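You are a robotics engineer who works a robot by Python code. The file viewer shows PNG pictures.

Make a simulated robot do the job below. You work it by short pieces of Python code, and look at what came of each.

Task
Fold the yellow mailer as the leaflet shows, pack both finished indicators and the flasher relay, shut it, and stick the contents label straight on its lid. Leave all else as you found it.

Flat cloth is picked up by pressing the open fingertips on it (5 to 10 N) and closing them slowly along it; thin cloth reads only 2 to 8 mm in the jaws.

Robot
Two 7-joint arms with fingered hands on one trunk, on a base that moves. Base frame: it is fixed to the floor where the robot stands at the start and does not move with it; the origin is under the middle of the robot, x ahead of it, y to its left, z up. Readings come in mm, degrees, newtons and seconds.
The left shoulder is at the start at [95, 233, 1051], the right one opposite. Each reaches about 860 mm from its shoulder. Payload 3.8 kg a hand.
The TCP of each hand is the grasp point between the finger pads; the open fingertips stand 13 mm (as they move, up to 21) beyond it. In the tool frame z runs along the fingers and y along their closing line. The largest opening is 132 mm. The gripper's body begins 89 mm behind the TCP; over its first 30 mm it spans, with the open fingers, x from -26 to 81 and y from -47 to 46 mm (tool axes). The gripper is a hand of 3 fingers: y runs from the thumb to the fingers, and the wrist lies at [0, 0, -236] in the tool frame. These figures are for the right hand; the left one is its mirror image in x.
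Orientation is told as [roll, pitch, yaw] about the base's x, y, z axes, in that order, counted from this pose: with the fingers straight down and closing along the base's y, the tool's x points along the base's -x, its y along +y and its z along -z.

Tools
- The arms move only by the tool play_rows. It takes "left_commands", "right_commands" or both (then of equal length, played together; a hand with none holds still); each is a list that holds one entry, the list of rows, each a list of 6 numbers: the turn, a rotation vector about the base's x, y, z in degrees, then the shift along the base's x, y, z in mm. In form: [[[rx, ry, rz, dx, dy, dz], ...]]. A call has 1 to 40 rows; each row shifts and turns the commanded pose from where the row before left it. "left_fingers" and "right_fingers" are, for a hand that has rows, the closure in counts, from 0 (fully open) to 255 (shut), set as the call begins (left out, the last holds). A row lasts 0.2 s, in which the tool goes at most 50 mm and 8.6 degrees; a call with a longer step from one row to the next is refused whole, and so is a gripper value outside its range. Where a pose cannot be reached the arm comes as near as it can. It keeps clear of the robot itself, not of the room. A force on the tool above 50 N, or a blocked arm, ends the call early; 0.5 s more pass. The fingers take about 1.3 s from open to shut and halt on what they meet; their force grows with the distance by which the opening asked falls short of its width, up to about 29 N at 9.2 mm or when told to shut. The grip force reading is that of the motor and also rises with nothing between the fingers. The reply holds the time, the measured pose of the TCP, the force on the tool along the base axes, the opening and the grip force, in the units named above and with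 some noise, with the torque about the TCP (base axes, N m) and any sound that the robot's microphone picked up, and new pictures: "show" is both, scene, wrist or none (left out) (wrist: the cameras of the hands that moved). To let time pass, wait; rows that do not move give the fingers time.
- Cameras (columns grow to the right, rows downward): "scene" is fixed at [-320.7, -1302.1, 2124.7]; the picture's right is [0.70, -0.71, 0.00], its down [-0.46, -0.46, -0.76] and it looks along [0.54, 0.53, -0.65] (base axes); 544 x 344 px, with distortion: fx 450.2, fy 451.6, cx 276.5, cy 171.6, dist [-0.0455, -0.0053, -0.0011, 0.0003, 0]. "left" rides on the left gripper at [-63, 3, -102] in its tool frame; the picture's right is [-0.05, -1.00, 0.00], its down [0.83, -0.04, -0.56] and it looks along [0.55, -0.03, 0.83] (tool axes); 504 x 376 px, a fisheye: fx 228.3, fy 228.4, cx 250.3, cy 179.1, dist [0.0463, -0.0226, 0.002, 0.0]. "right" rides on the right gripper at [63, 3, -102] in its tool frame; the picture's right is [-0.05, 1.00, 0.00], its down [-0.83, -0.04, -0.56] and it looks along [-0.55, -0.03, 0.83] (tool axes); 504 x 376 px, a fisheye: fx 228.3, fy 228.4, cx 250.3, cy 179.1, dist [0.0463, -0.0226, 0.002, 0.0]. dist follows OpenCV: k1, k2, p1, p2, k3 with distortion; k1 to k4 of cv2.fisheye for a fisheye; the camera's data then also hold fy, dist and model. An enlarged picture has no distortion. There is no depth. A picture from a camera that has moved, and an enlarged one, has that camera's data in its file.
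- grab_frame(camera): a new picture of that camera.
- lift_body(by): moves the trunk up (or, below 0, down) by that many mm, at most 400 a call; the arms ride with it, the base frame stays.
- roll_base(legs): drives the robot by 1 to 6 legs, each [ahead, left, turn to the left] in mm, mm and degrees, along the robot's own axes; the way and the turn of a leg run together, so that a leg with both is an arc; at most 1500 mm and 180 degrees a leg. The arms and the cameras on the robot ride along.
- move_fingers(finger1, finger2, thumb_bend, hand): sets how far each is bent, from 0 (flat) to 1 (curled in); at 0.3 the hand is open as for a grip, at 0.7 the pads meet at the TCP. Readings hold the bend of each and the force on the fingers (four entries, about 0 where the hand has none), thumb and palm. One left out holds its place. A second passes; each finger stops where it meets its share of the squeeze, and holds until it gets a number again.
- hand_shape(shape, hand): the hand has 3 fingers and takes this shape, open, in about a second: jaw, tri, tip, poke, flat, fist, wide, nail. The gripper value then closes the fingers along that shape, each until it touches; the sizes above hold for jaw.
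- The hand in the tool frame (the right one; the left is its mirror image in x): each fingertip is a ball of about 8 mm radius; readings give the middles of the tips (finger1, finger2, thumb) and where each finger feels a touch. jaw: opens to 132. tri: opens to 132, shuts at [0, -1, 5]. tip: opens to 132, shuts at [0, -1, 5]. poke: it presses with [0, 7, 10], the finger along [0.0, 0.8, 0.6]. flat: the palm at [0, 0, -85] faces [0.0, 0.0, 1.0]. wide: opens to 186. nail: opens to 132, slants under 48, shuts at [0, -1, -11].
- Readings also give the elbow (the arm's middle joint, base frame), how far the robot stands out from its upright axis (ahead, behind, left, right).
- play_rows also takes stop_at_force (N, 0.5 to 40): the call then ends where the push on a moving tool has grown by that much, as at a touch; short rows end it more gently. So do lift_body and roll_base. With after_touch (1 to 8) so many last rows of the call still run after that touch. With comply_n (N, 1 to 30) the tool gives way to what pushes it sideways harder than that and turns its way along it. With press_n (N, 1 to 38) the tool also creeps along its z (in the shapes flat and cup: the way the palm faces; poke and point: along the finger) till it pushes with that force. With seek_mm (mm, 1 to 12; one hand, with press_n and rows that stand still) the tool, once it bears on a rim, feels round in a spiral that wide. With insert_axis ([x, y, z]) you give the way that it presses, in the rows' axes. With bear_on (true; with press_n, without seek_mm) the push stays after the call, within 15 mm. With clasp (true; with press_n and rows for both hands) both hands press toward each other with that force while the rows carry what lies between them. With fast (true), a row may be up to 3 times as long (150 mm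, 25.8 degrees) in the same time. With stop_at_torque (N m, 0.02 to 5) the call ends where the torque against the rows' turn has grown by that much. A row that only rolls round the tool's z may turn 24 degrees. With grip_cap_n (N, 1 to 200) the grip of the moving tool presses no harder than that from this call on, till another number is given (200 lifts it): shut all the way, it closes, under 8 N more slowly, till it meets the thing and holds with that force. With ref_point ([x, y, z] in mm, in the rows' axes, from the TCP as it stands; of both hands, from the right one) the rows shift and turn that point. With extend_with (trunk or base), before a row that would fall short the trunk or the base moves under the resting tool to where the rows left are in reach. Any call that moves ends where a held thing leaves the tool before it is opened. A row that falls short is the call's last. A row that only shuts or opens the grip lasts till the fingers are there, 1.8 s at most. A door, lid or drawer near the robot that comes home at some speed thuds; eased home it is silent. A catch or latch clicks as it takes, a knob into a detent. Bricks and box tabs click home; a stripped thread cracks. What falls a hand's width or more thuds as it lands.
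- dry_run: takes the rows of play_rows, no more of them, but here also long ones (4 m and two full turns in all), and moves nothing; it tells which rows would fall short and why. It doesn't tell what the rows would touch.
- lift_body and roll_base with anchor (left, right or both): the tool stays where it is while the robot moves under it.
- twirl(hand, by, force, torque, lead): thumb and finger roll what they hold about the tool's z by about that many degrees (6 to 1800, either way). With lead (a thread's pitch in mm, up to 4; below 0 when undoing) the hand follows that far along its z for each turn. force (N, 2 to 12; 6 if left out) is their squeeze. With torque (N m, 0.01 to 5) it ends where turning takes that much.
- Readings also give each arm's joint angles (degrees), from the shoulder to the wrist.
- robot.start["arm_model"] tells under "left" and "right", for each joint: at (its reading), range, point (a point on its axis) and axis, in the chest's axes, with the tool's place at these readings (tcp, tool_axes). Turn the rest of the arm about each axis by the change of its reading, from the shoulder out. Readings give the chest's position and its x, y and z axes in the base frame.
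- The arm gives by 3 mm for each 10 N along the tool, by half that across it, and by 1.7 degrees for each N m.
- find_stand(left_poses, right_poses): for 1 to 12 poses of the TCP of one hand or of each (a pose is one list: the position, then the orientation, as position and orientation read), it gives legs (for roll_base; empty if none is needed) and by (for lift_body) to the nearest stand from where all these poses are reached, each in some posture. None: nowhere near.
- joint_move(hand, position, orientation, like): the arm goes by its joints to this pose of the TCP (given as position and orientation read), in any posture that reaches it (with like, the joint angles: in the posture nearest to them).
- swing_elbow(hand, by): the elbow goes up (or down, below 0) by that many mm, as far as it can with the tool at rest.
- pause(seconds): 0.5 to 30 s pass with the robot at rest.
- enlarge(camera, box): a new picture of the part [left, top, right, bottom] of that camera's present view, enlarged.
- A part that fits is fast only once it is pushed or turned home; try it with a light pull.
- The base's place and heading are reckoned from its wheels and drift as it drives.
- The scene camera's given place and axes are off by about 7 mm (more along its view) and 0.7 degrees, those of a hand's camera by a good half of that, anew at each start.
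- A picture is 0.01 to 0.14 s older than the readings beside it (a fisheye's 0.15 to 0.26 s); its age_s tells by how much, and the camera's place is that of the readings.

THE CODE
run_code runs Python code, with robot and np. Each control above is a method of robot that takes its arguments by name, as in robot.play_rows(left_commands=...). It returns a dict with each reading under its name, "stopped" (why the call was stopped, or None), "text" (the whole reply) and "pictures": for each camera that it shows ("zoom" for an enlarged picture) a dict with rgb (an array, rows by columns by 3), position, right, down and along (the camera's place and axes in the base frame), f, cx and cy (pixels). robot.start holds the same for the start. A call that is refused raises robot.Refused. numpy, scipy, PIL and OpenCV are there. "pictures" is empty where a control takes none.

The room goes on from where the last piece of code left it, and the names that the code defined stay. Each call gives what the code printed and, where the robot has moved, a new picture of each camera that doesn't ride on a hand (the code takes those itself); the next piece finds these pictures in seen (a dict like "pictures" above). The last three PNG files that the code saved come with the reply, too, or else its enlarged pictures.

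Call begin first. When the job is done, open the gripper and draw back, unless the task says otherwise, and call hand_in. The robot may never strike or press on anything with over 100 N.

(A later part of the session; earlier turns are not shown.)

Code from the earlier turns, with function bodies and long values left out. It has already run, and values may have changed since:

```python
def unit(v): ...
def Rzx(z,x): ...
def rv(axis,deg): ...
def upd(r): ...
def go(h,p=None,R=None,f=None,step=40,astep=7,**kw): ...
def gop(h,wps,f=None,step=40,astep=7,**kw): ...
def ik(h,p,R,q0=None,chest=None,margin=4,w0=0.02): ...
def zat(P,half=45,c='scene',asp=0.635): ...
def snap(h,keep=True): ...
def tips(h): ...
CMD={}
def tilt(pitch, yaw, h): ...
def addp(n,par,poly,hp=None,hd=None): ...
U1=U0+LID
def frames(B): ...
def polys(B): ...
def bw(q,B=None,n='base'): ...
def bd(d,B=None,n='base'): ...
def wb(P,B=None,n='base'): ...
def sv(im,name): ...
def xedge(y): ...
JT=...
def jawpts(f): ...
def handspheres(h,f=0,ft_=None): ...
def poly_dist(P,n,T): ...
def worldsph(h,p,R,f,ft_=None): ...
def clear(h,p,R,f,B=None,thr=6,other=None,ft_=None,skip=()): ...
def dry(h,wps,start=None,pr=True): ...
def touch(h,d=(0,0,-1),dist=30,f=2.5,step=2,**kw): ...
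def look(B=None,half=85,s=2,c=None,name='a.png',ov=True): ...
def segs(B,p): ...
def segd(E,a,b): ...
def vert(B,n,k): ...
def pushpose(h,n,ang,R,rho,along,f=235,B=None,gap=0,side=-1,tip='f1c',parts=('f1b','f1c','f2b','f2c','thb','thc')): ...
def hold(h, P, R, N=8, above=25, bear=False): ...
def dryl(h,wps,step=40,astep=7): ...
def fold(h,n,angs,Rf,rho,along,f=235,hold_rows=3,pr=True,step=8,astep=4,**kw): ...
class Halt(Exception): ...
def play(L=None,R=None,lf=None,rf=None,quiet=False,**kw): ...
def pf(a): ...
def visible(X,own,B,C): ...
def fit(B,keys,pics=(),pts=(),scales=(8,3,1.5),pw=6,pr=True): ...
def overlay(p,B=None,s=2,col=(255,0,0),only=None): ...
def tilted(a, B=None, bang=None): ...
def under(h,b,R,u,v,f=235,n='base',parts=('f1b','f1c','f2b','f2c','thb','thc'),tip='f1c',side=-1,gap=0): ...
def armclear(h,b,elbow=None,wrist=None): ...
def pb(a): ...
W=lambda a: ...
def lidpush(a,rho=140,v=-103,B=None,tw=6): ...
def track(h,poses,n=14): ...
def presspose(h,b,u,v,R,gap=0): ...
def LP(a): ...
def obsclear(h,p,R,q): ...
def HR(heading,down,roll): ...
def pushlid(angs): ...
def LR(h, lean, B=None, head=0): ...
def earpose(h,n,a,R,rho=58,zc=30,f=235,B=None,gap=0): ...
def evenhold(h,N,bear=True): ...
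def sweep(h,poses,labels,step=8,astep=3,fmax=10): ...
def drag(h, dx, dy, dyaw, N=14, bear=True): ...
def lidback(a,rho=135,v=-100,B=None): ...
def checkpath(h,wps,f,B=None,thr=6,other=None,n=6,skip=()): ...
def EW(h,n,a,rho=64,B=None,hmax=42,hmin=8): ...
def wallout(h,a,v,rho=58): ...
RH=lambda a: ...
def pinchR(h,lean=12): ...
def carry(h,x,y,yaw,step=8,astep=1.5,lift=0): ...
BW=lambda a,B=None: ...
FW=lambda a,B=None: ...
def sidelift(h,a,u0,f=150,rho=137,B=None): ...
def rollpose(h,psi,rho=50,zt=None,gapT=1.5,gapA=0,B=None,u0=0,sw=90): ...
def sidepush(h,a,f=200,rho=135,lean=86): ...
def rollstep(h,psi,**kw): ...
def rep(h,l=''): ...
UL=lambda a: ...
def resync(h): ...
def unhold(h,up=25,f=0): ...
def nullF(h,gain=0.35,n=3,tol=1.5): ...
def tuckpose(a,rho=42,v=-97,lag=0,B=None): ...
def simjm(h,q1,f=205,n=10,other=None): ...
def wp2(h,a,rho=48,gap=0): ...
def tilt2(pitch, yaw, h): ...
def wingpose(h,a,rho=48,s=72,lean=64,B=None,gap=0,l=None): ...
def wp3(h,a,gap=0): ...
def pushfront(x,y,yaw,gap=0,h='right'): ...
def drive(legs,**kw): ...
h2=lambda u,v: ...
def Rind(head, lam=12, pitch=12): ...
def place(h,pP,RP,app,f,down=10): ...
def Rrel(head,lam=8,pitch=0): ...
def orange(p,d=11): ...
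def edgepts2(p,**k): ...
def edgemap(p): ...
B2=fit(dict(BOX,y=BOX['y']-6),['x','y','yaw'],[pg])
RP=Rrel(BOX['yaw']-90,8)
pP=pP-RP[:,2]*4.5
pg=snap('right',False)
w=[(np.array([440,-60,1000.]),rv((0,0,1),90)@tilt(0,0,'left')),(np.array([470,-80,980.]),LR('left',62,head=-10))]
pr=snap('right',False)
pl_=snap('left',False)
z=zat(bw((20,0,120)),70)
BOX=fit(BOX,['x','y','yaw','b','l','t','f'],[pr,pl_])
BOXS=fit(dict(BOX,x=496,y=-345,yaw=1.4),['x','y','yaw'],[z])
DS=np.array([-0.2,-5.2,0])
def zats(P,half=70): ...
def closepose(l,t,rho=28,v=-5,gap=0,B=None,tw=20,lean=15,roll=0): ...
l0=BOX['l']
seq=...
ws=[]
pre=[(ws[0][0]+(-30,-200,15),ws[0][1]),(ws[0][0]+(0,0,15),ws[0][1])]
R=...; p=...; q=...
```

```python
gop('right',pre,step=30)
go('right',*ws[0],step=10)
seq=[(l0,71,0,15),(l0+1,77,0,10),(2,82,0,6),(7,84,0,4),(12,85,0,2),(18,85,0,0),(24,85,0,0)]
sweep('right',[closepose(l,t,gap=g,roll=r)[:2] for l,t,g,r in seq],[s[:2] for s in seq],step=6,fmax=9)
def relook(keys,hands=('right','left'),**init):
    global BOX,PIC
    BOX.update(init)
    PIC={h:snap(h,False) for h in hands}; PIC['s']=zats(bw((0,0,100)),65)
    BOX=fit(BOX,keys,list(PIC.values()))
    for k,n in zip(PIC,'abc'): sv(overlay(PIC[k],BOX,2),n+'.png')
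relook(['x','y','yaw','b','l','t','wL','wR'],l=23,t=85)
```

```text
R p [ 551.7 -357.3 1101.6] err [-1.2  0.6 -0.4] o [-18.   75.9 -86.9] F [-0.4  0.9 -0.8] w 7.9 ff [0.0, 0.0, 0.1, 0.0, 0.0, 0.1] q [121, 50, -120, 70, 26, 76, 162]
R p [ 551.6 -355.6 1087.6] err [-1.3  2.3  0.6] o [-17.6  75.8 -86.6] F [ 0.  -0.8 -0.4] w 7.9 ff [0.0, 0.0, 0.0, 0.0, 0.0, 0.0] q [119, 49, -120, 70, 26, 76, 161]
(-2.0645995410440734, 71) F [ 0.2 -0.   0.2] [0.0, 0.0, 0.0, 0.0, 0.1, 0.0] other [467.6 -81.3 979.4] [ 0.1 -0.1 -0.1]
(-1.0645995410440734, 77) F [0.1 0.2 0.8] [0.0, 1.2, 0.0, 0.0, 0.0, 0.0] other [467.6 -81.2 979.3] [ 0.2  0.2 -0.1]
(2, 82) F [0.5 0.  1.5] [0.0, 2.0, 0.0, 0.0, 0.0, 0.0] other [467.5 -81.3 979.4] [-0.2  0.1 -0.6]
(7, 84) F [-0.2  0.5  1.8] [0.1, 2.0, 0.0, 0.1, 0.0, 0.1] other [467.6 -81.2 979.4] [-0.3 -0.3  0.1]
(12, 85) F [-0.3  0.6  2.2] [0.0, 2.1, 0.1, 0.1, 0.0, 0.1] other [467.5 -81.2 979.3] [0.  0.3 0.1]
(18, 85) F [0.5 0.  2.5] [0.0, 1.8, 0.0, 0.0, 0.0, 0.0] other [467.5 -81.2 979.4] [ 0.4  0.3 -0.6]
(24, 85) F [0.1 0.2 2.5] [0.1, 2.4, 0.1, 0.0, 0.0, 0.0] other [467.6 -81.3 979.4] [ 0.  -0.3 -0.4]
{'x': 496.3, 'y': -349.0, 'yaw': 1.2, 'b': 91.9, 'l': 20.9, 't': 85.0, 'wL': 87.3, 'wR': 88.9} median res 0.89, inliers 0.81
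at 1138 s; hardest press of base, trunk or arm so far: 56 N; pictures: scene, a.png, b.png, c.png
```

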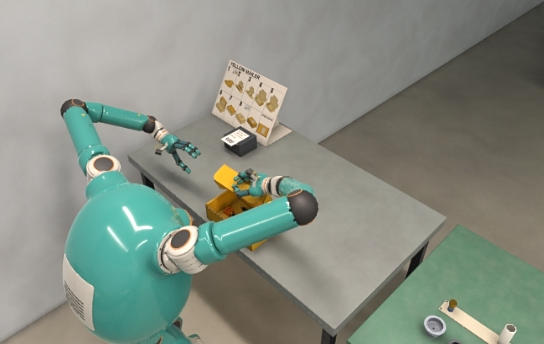

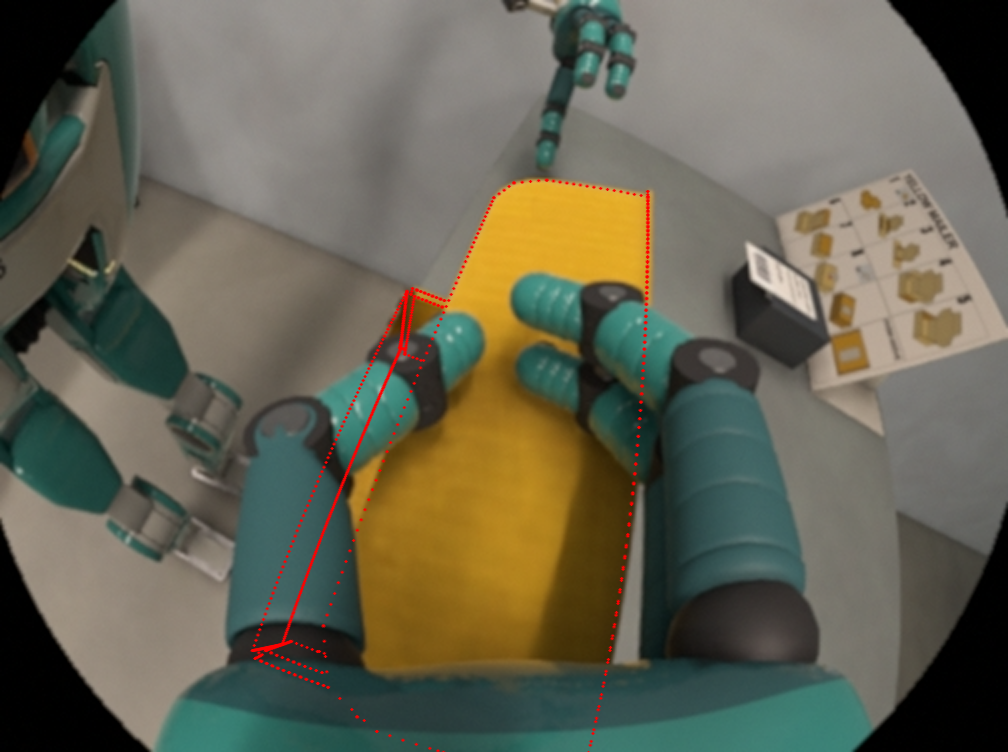

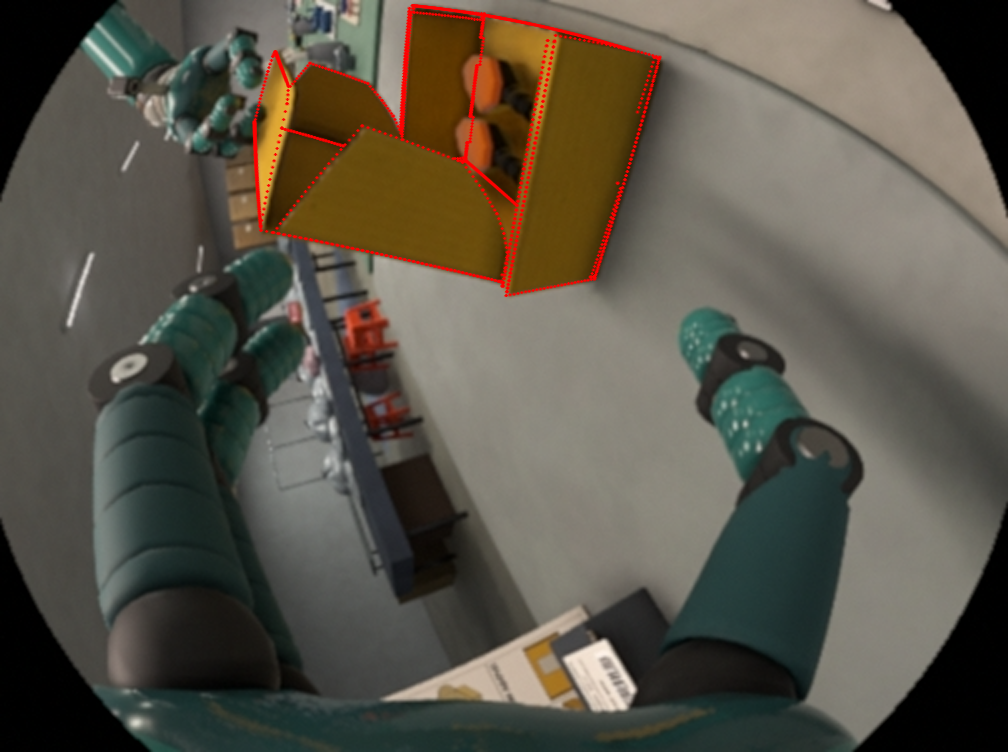

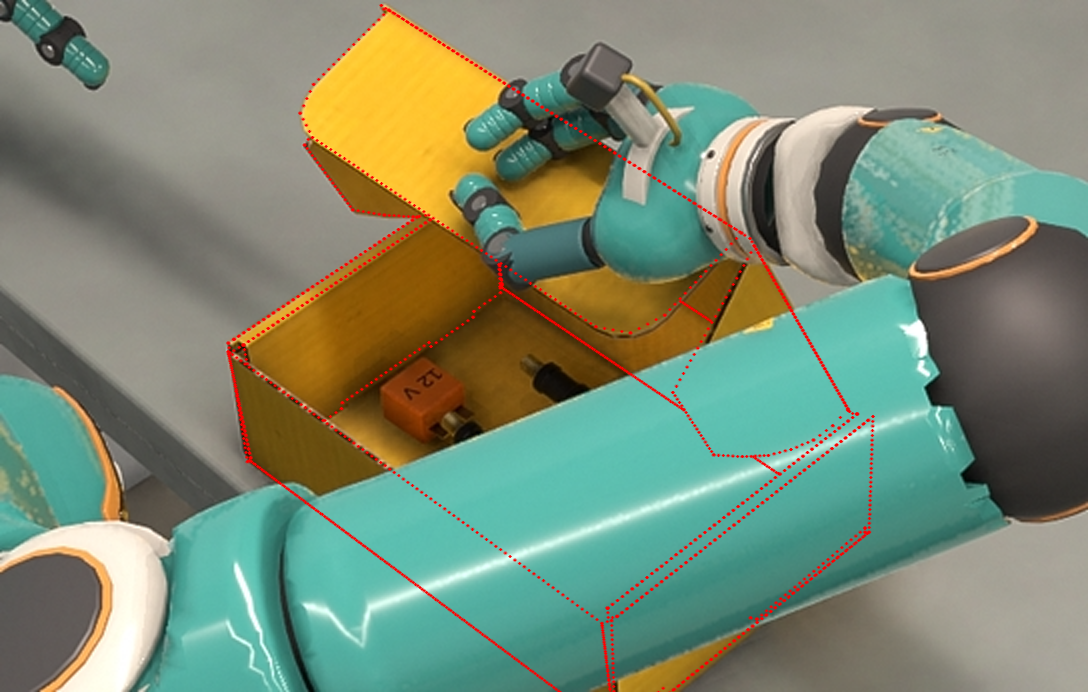

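```python
def contact():
    T=frames(BOX)['t']; q=T[0].T@(tips('right')[1]-T[1]); return q-(U1,0,0)
c=contact(); print(c)
rho=c[0]
print(closepose(BOX['l'],BOX['t'],rho=rho)[0]-CMD['right'][0])
seq=[(25,85),(29,85),(33,85),(37,85),(42,85)]
for l,t in seq:
    if not sweep('right',[closepose(l,t,rho=rho)[:2]],[(l,t)],step=6,fmax=4.5): break
relook(['x','y','yaw','b','l','t','wL','wR'],l=l-1,t=85); print(contact())
```

```text
[33.  -4.3 -4.8]
[2.7 0.9 4. ]
(25, 85) F [ 0.2 -0.1  1.9] [0.0, 2.1, 0.0, 0.0, 0.1, 0.1] other [467.5 -81.3 979.5] [0.  0.3 0.2]
(29, 85) F [-0.7  0.2  1.9] [0.1, 2.1, 0.1, 0.0, 0.0, 0.1] other [467.5 -81.3 979.5] [ 0.3 -0.1  0.2]
(33, 85) F [-0.1  0.4  1.9] [0.0, 1.7, 0.0, 0.0, 0.0, 0.1] other [467.6 -81.3 979.5] [ 0.5  0.3 -0.1]
(37, 85) F [-0.3 -0.5  2. ] [0.0, 1.9, 0.0, 0.1, 0.1, 0.1] other [467.5 -81.2 979.5] [0.1 0.3 0.1]
(42, 85) F [-0.5  0.   1. ] [0.0, 1.3, 0.0, 0.0, 0.1, 0.0] other [467.6 -81.2 979.5] [-0.  -0.3  0.1]
{'x': 496.4, 'y': -348.9, 'yaw': 1.2, 'b': 93.3, 'l': 18.4, 't': 98.4, 'wL': 87.6, 'wR': 105.2} median res 0.87, inliers 0.82
[94.  -5.2 -2.7]
at 1144 s; hardest press of base, trunk or arm so far: 56 N; pictures: scene, a.png, b.png, c.png
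```

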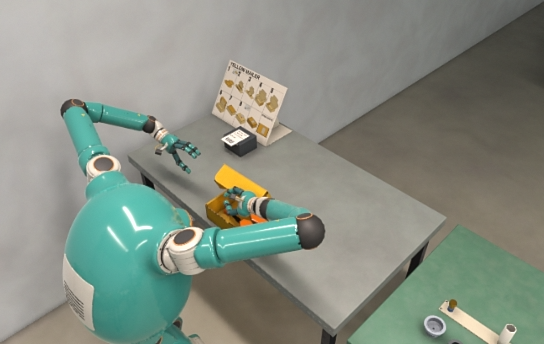

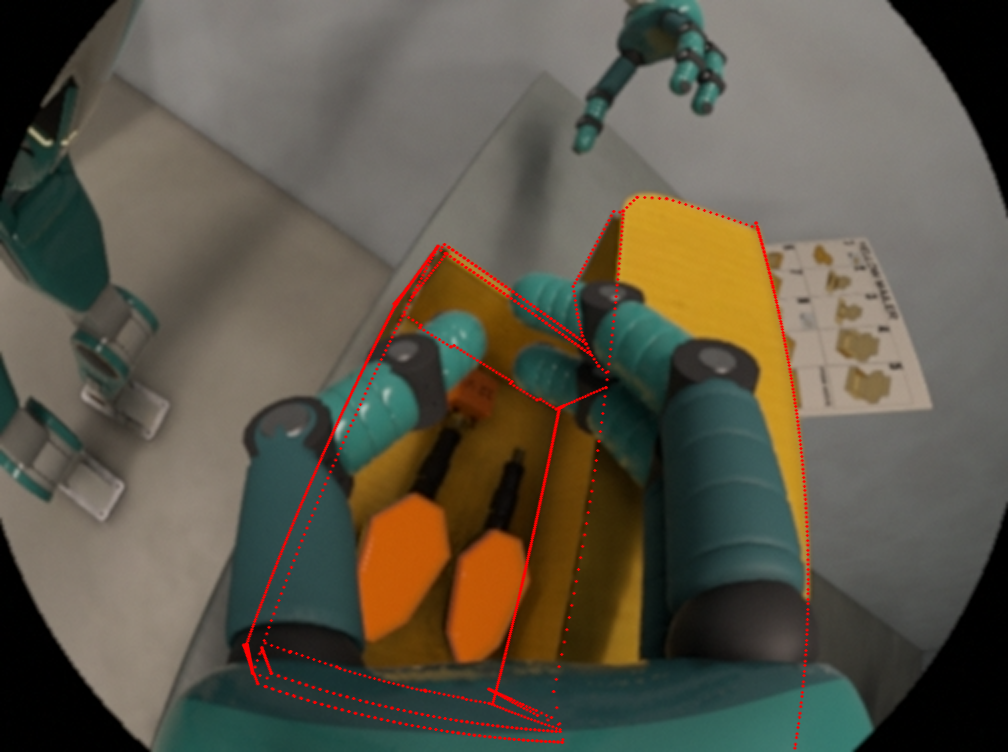

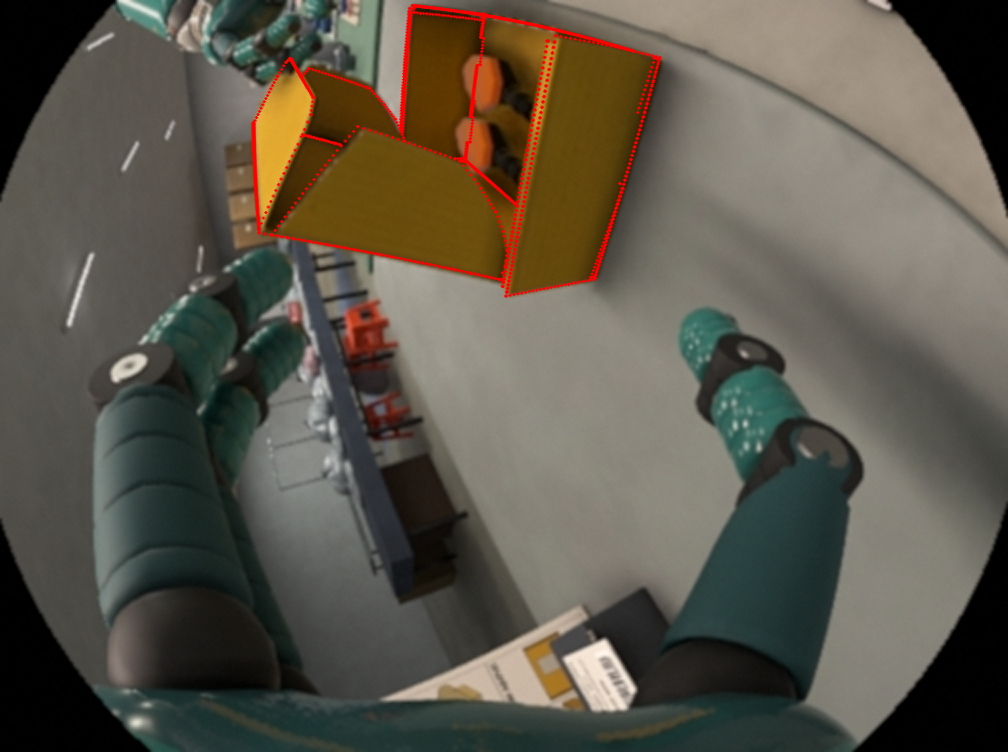

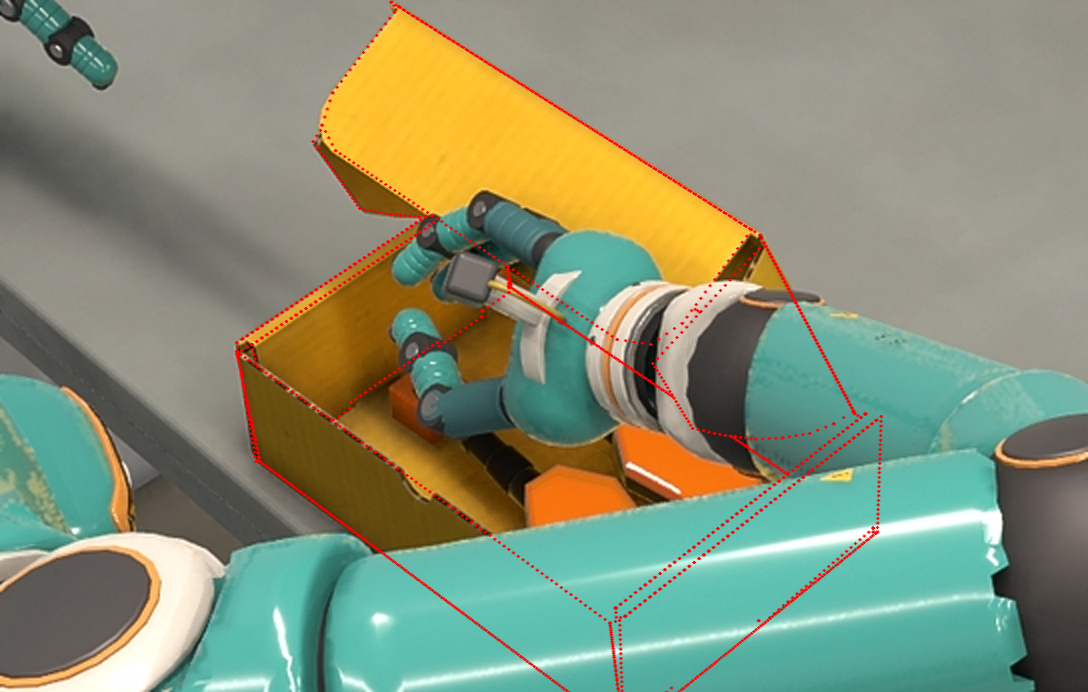

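```python
p,R=CMD['right']
gop('right',[(p+(-8,0,30),R),(p+(-15,0,75),R),(p+(0,-170,120),R)],step=10)
resync('right')
relook(['x','y','yaw','b','l','t','wL','wR'],l=8,t=75,wR=88,b=92)
print(JT)
```

```text
R p [ 417.1 -528.1 1109.6] err [-0.3 -0.3  0.4] o [ 55.9  43.1 -24.8] F [ 1.  -0.1 -0.8] w 8.5 ff [0.0, 0.0, 0.0, 0.1, 0.0, 0.1] q [133, 104, -121, 120, -7, 53, 139]
{'x': 496.7, 'y': -350.2, 'yaw': 1.2, 'b': 92.0, 'l': 12.5, 't': 75.6, 'wL': 87.3, 'wR': 86.1} median res 0.80, inliers 0.84
{0: ([(57, -47), (69, -15), (74, 5)], [(-60, -47), (-73, -15), (-75, 4)]), 128: ([(54, -45), (49, -11), (39, 5)], [(-61, -47), (-49, -15), (-42, 4)]), 200: ([(46, -42), (34, -9), (22, 5)], [(-52, -43), (-34, -14), (-24, 4)]), 235: ([(42, -40), (28, -7), (11, 4)], [(-46, -41), (-24, -14), (-10, 3)]), 255: ([(34, -38), (19, -6), (3, 4)], [(-40, -39), (-18, -13), (-2, 2)]), -100: ([(64, -53), (87, -28), (101, -12)], [(-66, -53), (-88, -28), (-101, -13)])}
at 1151 s; hardest press of base, trunk or arm so far: 56 N; pictures: scene, a.png, b.png, c.png
```

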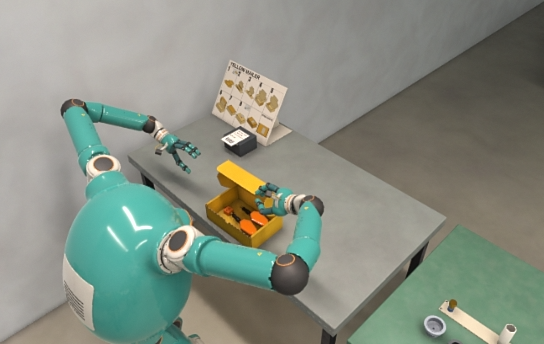

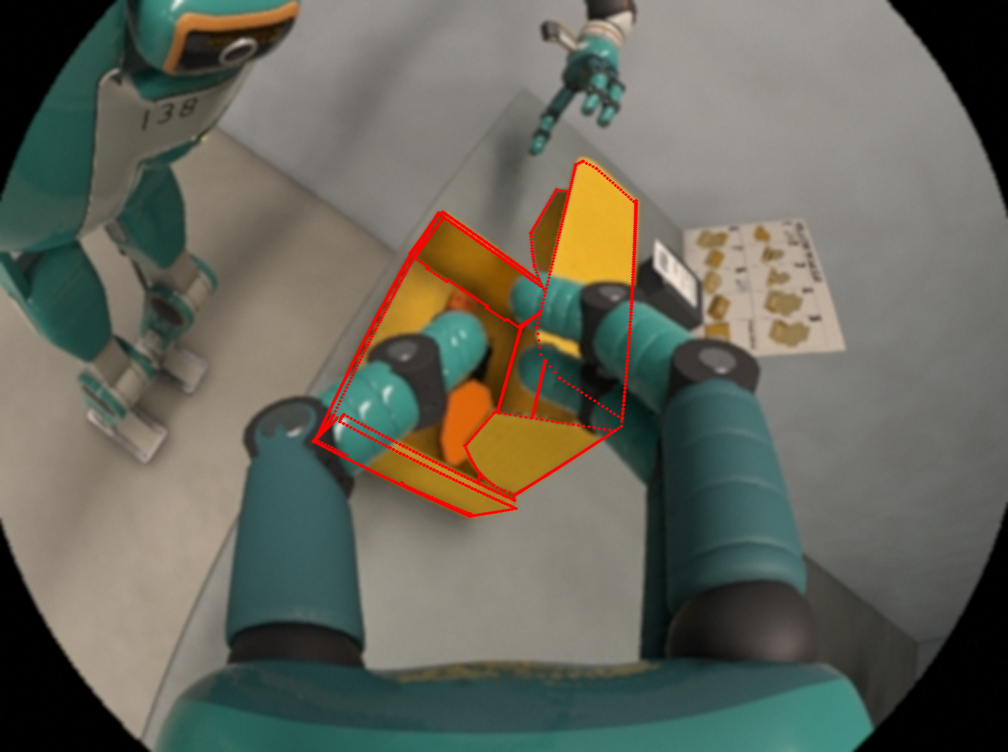

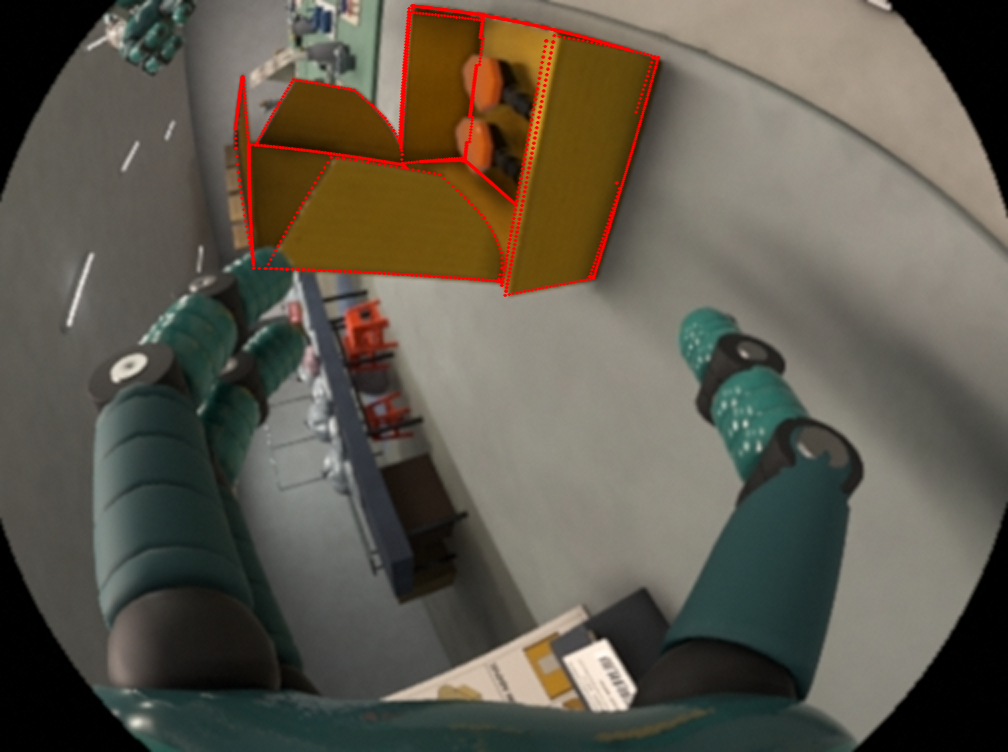

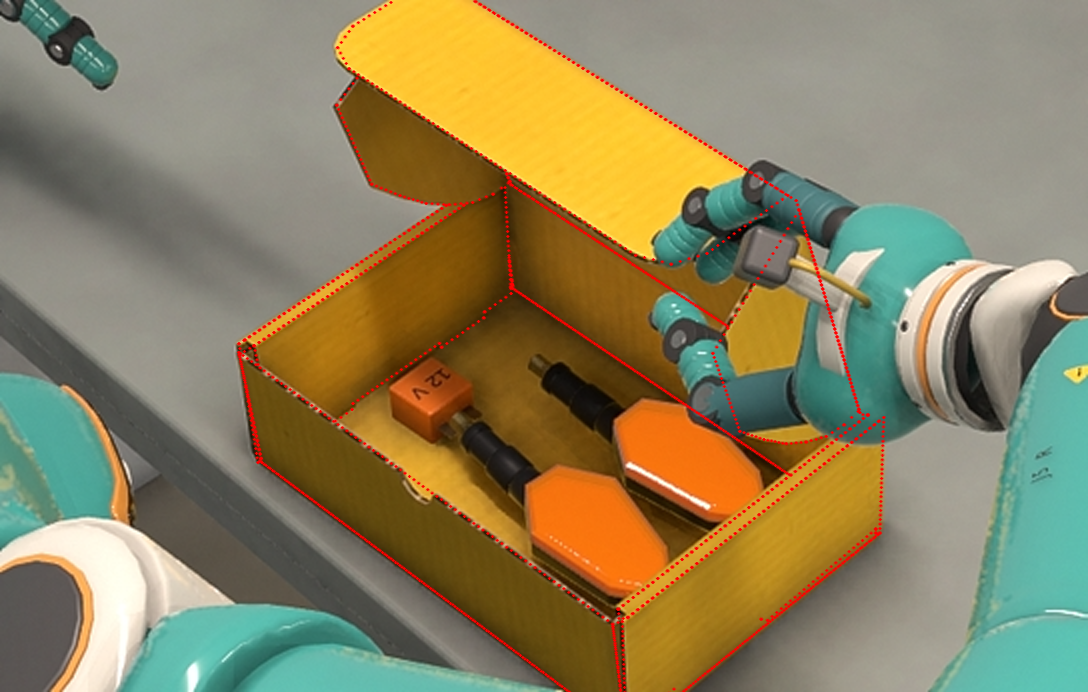

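```python
FW=155
def wedge(l,t,rho=42,beta=52,v=-10,f=FW,B=None,gt=0,gf=0,h='right'):
    b=dict(B or BOX,l=l,t=t); V=bd((0,1,0),b); s=1 if h=='right' else -1
    Nl=-bd((0,0,1),b,'l'); Nt=-bd((0,0,1),b,'t'); el=bd((1,0,0),b,'l'); et=bd((1,0,0),b,'t'); C=bw((U1,v,0),b,'l')
    J=jawpts(f); tf=np.array([-12*s,*J[0][2]]); tt=np.array([0,*J[1][2]])
    Ct=C+et*rho+Nt*(9.2+gt)
    def mk(a):
        Y=rv(V,a)@unit(Nl-Nt); Bi=unit(np.cross(Y,V)); Bi*=np.sign(Bi@(Nl+Nt))
        z=s*V*np.cos(np.radians(beta))-Bi*np.sin(np.radians(beta)); R=np.stack([np.cross(Y,z),Y,z],1)
        p=Ct-R@tt; return p,R,(p+R@tf-C)@Nl-9.2-gf
    from scipy.optimize import brentq
    A=np.arange(-45,46,5.); E=[mk(a)[2] for a in A]; k=[i for i in range(len(A)-1) if E[i]*E[i+1]<=0]
    a=min((brentq(lambda a:mk(a)[2],A[i],A[i+1]) for i in k),key=abs)
    p,R,_=mk(a); return p,R,b,-(p+R@tf-C)@el
q=None; ws=[]
for l,t,gt,gf in [(12.5,75.6,8,8),(12.5,75.6,0,0),(14,84,0,0),(25,86,0,0),(40,84,0,0),(48,84,0,0),(52,100,0,0),(60,105,0,0),(67,104,0,0),(72,100,0,0)]:
    p,R,b,r=wedge(l,t,gt=gt,gf=gf); ws.append((p,R))
    q,e,a=ik('right',p,R,q0=q,w0=0.01)
    Tb=frames(b)['base']; tip=Tb[0].T@(bw((398,0,0),b,'t')-Tb[1])
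    print(l,t,p,'r',round(r),'tip',tip.round(0),clear('right',p,R,FW,b,thr=7),np.round(q),round(e,1))
up=ws[0][0]-ws[0][1][:,2]*60
checkpath('right',[(up+(-40,-60,20),ws[0][1]),(up,ws[0][1]),ws[0]],FW,thr=10)
dry('right',[(up+(-40,-60,20),ws[0][1]),(up,ws[0][1])]+ws)
```

```text
12.5 75.6 [ 529.3 -361.9 1049.2] r 15 tip [-31.   0. 237.]  [ 141.   45. -143.   90.   26.   53.  168.] 18.0
12.5 75.6 [ 528.1 -362.  1036.7] r 30 tip [-31.   0. 237.] l/f2c:0.2 t/thc:0.2 [ 137.   44. -143.   87.   28.   59.  168.] 22.2
14 84 [ 523.8 -362.  1030.8] r 33 tip [-35.  -0. 224.] l/f2c:0.2 t/thc:0.2 [ 138.   44. -143.   90.   27.   54.  168.] 18.3
25 86 [ 496.2 -362.6 1016.5] r 34 tip [-59.  -0. 197.] l/f2c:0.2 t/thc:0.2 [ 145.   47. -143.  103.   24.   39.  168.] 9.9
40 84 [ 463.  -363.3  991.7] r 33 tip [-87.  -0. 158.] l/f2c:0.2 t/thc:0.2 [ 150.   50. -143.  119.   22.   17.  164.] 0.0
48 84 [ 448.6 -363.7  974.6] r 33 tip [-96.  -0. 134.] l/f2c:0.2 t/thc:0.2 [ 146.   54. -138.  128.   18.    1.  160.] 0.0
52 100 [ 449.8 -363.6  958.2] r 42 tip [-84.  -0. 110.] l/f2c:0.2 t/thc:0.2 [ 139.   56. -134.  132.   13.  -11.  158.] 0.0
60 105 [ 443.5 -363.8  937.8] r 46 tip [-80.   0.  86.] l/f2c:0.2 t/thc:0.2 [ 131.   57. -130.  137.    4.  -26.  156.] 0.0
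67 104 [ 436.7 -363.9  921.2] r 45 tip [-81.  -0.  66.] l/f2c:0.2 t/thc:0.2 [ 131.   50. -136.  140.  -12.  -40.  168.] 0.1
72 100 [ 430.7 -364.   909.5] r 42 tip [-85.   0.  52.] f/thc:-3.7 l/f2c:0.2 t/thc:0.2 [ 128.   46. -138.  140.  -17.  -48.  168.] 6.3
  near 2 1.0 l/f2c:8.2 t/thc:8.2
right hand would fall short: row 1, 2, 3, 4, 5, 6 (row 1: joint 3, 7 at its end (1 is at the shoulder); short by 37.0 mm and 21.0 degrees; another posture of the arm reaches the last pose; with extend_with the robot looks for a place from which the rows are in reach)
at 1151 s; hardest press of base, trunk or arm so far: 56 N; pictures: scene
```

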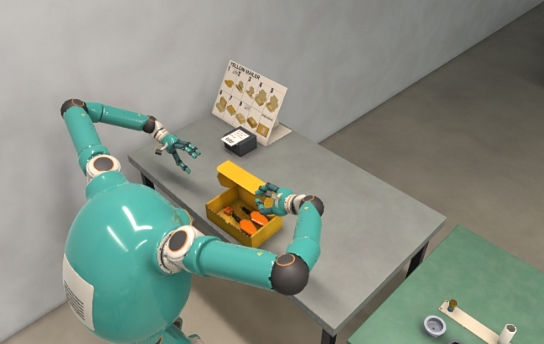

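```python
from scipy.optimize import brentq
def wedge(l,t,rho=42,beta=60,v=-10,f=FW,B=None,gt=0,gf=0):
    # right hand: thumb on the lid, finger 1 on the tuck
    b=dict(B or BOX,l=l,t=t); V=bd((0,1,0),b)
    Nl=-bd((0,0,1),b,'l'); Nt=-bd((0,0,1),b,'t'); el=bd((1,0,0),b,'l'); et=bd((1,0,0),b,'t'); C=bw((U1,v,0),b,'l')
    J=jawpts(f); tt=np.array([12,*J[0][2]]); tf=np.array([0,*J[1][2]])
    Ct=C+et*rho+Nt*(9.2+gt)
    def mk(a):
        Y=-rv(V,a)@unit(Nl-Nt); Bi=unit(np.cross(Y,V)); Bi*=np.sign(Bi@(Nl+Nt))
        z=V*np.cos(np.radians(beta))-Bi*np.sin(np.radians(beta)); R=np.stack([np.cross(Y,z),Y,z],1)
        p=Ct-R@tt; return p,R,(p+R@tf-C)@Nl-9.2-gf
    A=np.arange(-45,46,5.); E=[mk(a)[2] for a in A]; k=[i for i in range(len(A)-1) if E[i]*E[i+1]<=0]
    a=min((brentq(lambda a:mk(a)[2],A[i],A[i+1]) for i in k),key=abs)
    p,R,_=mk(a); return p,R,b,-(p+R@tf-C)@el
for beta in (50,60):
    q=[130,60,-120,90,0,50,-10]; ws=[]
    for l,t,gt,gf in [(12.5,75.6,8,8),(12.5,75.6,0,0),(14,84,0,0),(25,86,0,0),(40,84,0,0),(48,84,0,0),(52,100,0,0),(60,105,0,0),(67,104,0,0),(71,100,0,0)]:
        p,R,b,r=wedge(l,t,gt=gt,gf=gf,beta=beta,rho=40); ws.append((p,R))
        q,e,a=ik('right',p,R,q0=q,w0=0.01)
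        print(l,t,p,'r',round(r),clear('right',p,R,FW,b,thr=12),np.round(q),round(e,1))
```

```text
12.5 75.6 [ 530.1 -353.5 1048.1] r 18 l/thc:8.2 t/f1c:8.2 [ 129.   41. -126.   68.    7.   76.   26.] 0.0
12.5 75.6 [ 528.8 -353.5 1035.9] r 32 l/cam:10.4 l/thc:0.2 t/cam:11.1 t/f1c:0.2 t/f2c:11.9 [ 125.   38. -126.   62.   10.   83.   29.] 0.0
14 84 [ 524.5 -353.6 1030.2] r 35 l/cam:6.5 l/thc:0.2 t/cam:7.3 t/f1c:0.2 t/f2c:10.8 [ 127.   40. -126.   68.    8.   77.   26.] 0.0
25 86 [ 497.  -354.2 1016.1] r 36 l/cam:5.5 l/thc:0.2 t/cam:6.4 t/f1c:0.2 t/f2c:10.5 wR/cam:11.1 [ 132.   47. -128.   87.    4.   58.   21.] 0.0
40 84 [ 463.9 -354.9  991.5] r 35 l/cam:6.5 l/thc:0.2 t/cam:7.3 t/f1c:0.2 t/f2c:10.8 [ 137.   53. -129.  107.   -2.   35.   15.] 0.0
48 84 [ 449.5 -355.2  974.5] r 35 l/cam:6.5 l/thc:0.2 t/cam:7.3 t/f1c:0.2 t/f2c:10.8 [ 138.   55. -131.  117.   -6.   21.   13.] 0.0
52 100 [ 450.4 -355.2  958.5] r 44 l/cam:-1.1 l/thc:0.2 t/cam:0 t/f1c:0.2 t/f2c:7.9 wR/cam:3.6 [ 138.   55. -132.  121.   -8.   11.   10.] 0.0
60 105 [ 443.8 -355.3  938.2] r 48 l/cam:-2.8 l/thc:0.2 t/cam:-1.5 t/f1c:0.2 t/f2c:6.7 wR/cam:1 [ 136.   54. -134.  127.  -12.   -3.    7.] 0.0
67 104 [ 437.  -355.5  921.7] r 47 f/f1c:11.5 l/cam:-2.6 l/thc:0.2 t/cam:-1.3 t/f1c:0.2 t/f2c:7 wR/cam:1.5 [ 134.   52. -135.  132.  -14.  -16.    3.] 0.0
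71 100 [ 431.7 -355.6  912.6] r 44 f/f1c:0.9 l/cam:-1.1 l/thc:0.2 t/cam:0 t/f1c:0.2 t/f2c:7.9 wR/cam:3.6 [ 133.   50. -136.  134.  -16.  -23.    1.] 0.0
12.5 75.6 [ 529.6 -351.6 1047.9] r 18 l/thc:8.2 t/f1c:8.2 [ 131.   35. -129.   62.    3.   82.   28.] 0.0
12.5 75.6 [ 528.3 -351.6 1035.8] r 32 l/thc:0.2 t/f1c:0.2 t/f2c:9.5 [ 126.   32. -128.   54.    5.   90.   30.] 0.0
14 84 [ 524.  -351.7 1030.1] r 35 l/thc:0.2 t/f1c:0.2 t/f2c:8.7 [ 129.   34. -128.   62.    4.   83.   29.] 0.0
25 86 [ 496.6 -352.3 1015.9] r 36 l/thc:0.2 t/f1c:0.2 t/f2c:8.5 [ 137.   41. -130.   83.   -1.   62.   25.] 0.0
40 84 [ 463.5 -353.   991.2] r 35 l/thc:0.2 t/f1c:0.2 t/f2c:8.7 [ 144.   46. -133.  106.   -7.   37.   23.] 0.0
48 84 [ 449.1 -353.3  974.2] r 35 l/thc:0.2 t/f1c:0.2 t/f2c:8.7 [ 147.   46. -136.  115.  -10.   22.   23.] 0.0
52 100 [ 450.1 -353.3  958.1] r 44 l/thc:0.2 t/f1c:0.2 t/f2c:6.5 [ 148.   45. -138.  120.  -12.   11.   22.] 0.0
60 105 [ 443.5 -353.4  937.8] r 48 l/thc:0.2 t/f1c:0.2 t/f2c:5.6 [ 149.   41. -142.  127.  -13.   -5.   20.] 0.0
67 104 [ 436.8 -353.5  921.3] r 47 f/f1c:11.5 l/thc:0.2 t/f1c:0.2 t/f2c:5.8 [ 147.   37. -143.  132.   -9.  -19.   14.] 0.0
71 100 [ 431.5 -353.7  912.2] r 44 f/f1c:0.9 l/thc:0.2 t/f1c:0.2 t/f2c:6.5 [ 146.   35. -143.  135.   -8.  -28.   10.] 0.0
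at 1151 s; hardest press of base, trunk or arm so far: 56 N; pictures: none, as the robot has not moved
```

```python
import functools
W=functools.partial(wedge,beta=58,rho=38)
seqall=[(12.5,75.6,8,8),(12.5,75.6,0,0),(14,84,0,0),(25,86,0,0),(40,84,0,0),(48,84,0,0),(52,100,0,0),(60,105,0,0),(67,104,0,0),(71,100,0,0)]
ws=[W(l,t,gt=gt,gf=gf)[:2] for l,t,gt,gf in seqall]
up=ws[0][0]-ws[0][1][:,2]*45
pre=[(np.array([430,-570,1130.]),LR('right',60)),(np.array([480,-520,1130.]),ws[0][1]),(up,ws[0][1]),ws[0]]
checkpath('right',pre,FW,thr=10)
if dry('right',pre+ws):
    gop('right',pre[:3],f=FW,step=30); resync('right')
    go('right',*ws[0],step=10)
    relook(['x','y','yaw','l','t'])
```

```text
near 3 1.0 l/thc:8.2 t/f1c:8.2
every row is in reach
R p [ 551.2 -375.6 1078.1] err [-2.4 -0.3  0.2] o [ 39.2 -25.8  71.6] F [ 0.2 -0.7  0.8] w 52.1 ff [0.0, 0.1, 0.0, 0.0, 0.1, 0.0] q [120, 40, -102, 52, -16, 94, 41]
R p [ 533.1 -351.2 1046.2] err [ 1.8  0.7 -0.4] o [ 39.1 -25.6  71.7] F [-0.2 -0.2  0.1] w 52.1 ff [0.0, 0.1, 0.0, 0.0, 0.1, 0.0] q [119, 40, -102, 60, -17, 86, 42]
{'x': 497.3, 'y': -349.9, 'yaw': 1.4, 'l': 13.2, 't': 72.4} median res 0.72, inliers 0.88
at 1160 s; hardest press of base, trunk or arm so far: 56 N; pictures: scene, a.png, b.png, c.png
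```

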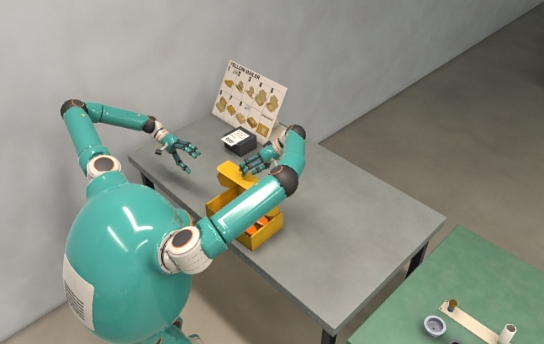

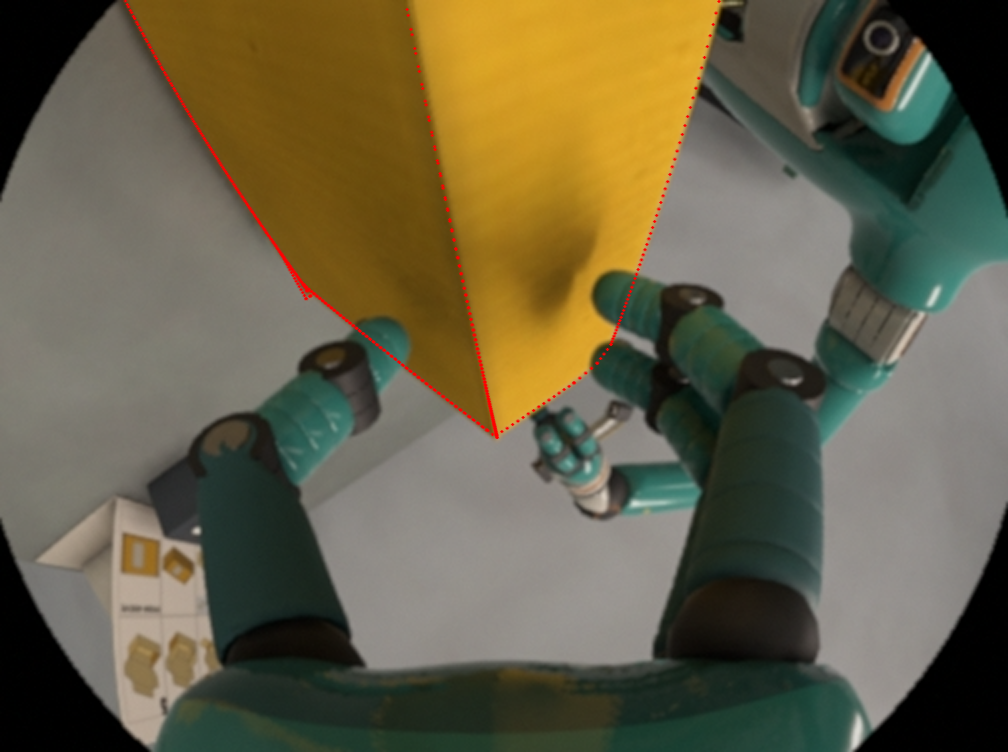

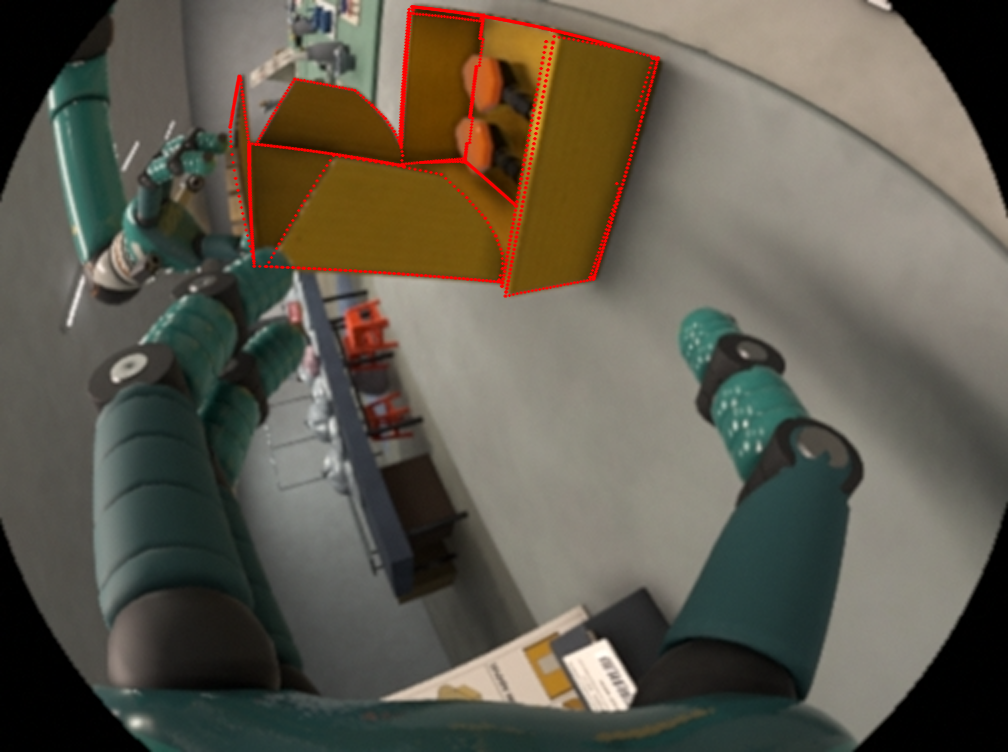

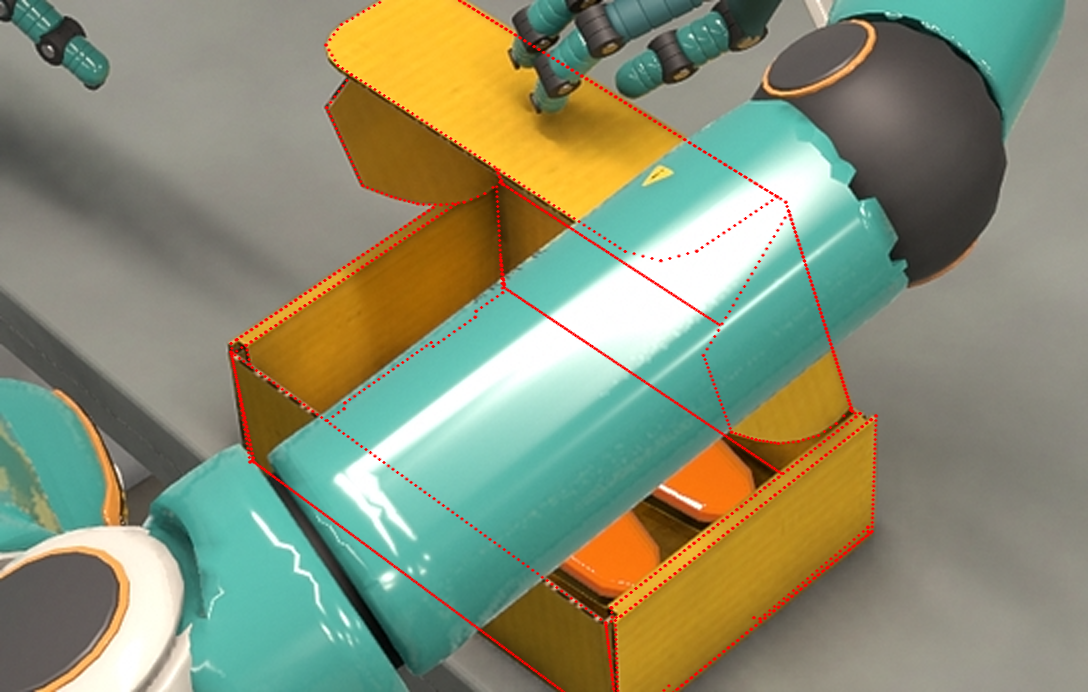

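```python
seq=[(13,73),(14,82),(17,88),(21,90),(25,90),(30,90)]
sweep('right',[W(l,t)[:2] for l,t in seq],seq,step=6,fmax=7)
relook(['x','y','yaw','b','l','t','wL','wR'],l=29,t=90)
```

```text
(13, 73) F [-0.1  0.1 -0.2] [0.0, 0.1, 0.1, 0.0, 0.0, 0.0] other [467.7 -81.3 979.5] [ 0.1 -0.3  0. ]
(14, 82) F [-0.1 -0.1  0.6] [0.9, 0.0, 0.1, 0.0, 0.1, 0.0] other [467.6 -81.2 979.3] [-0.1  0.4  0.1]
(17, 88) F [-0.6  0.5  1.5] [1.8, 0.0, 0.0, 0.0, 0.0, 0.1] other [467.6 -81.2 979.3] [ 0.1 -0.1  0.2]
(21, 90) F [-1.  -0.3  1.8] [2.1, 0.0, 0.0, 0.0, 0.0, 0.1] other [467.5 -81.3 979.3] [-0.1 -0.2  0.3]
(25, 90) F [0.  0.3 1.6] [0.9, 0.1, 0.0, 0.0, 0.1, 0.0] other [467.6 -81.2 979.4] [-0.1  0.  -0.2]
(30, 90) F [ 0.1 -0.1  2.5] [1.9, 0.1, 0.0, 0.0, 0.5, 0.0] other [467.5 -81.2 979.4] [-0.2  0.1  0.1]
{'x': 496.6, 'y': -350.3, 'yaw': 1.1, 'b': 91.8, 'l': 29.6, 't': 83.3, 'wL': 83.0, 'wR': 80.6} median res 0.64, inliers 0.91
at 1167 s; hardest press of base, trunk or arm so far: 56 N; pictures: scene, a.png, b.png, c.png
```

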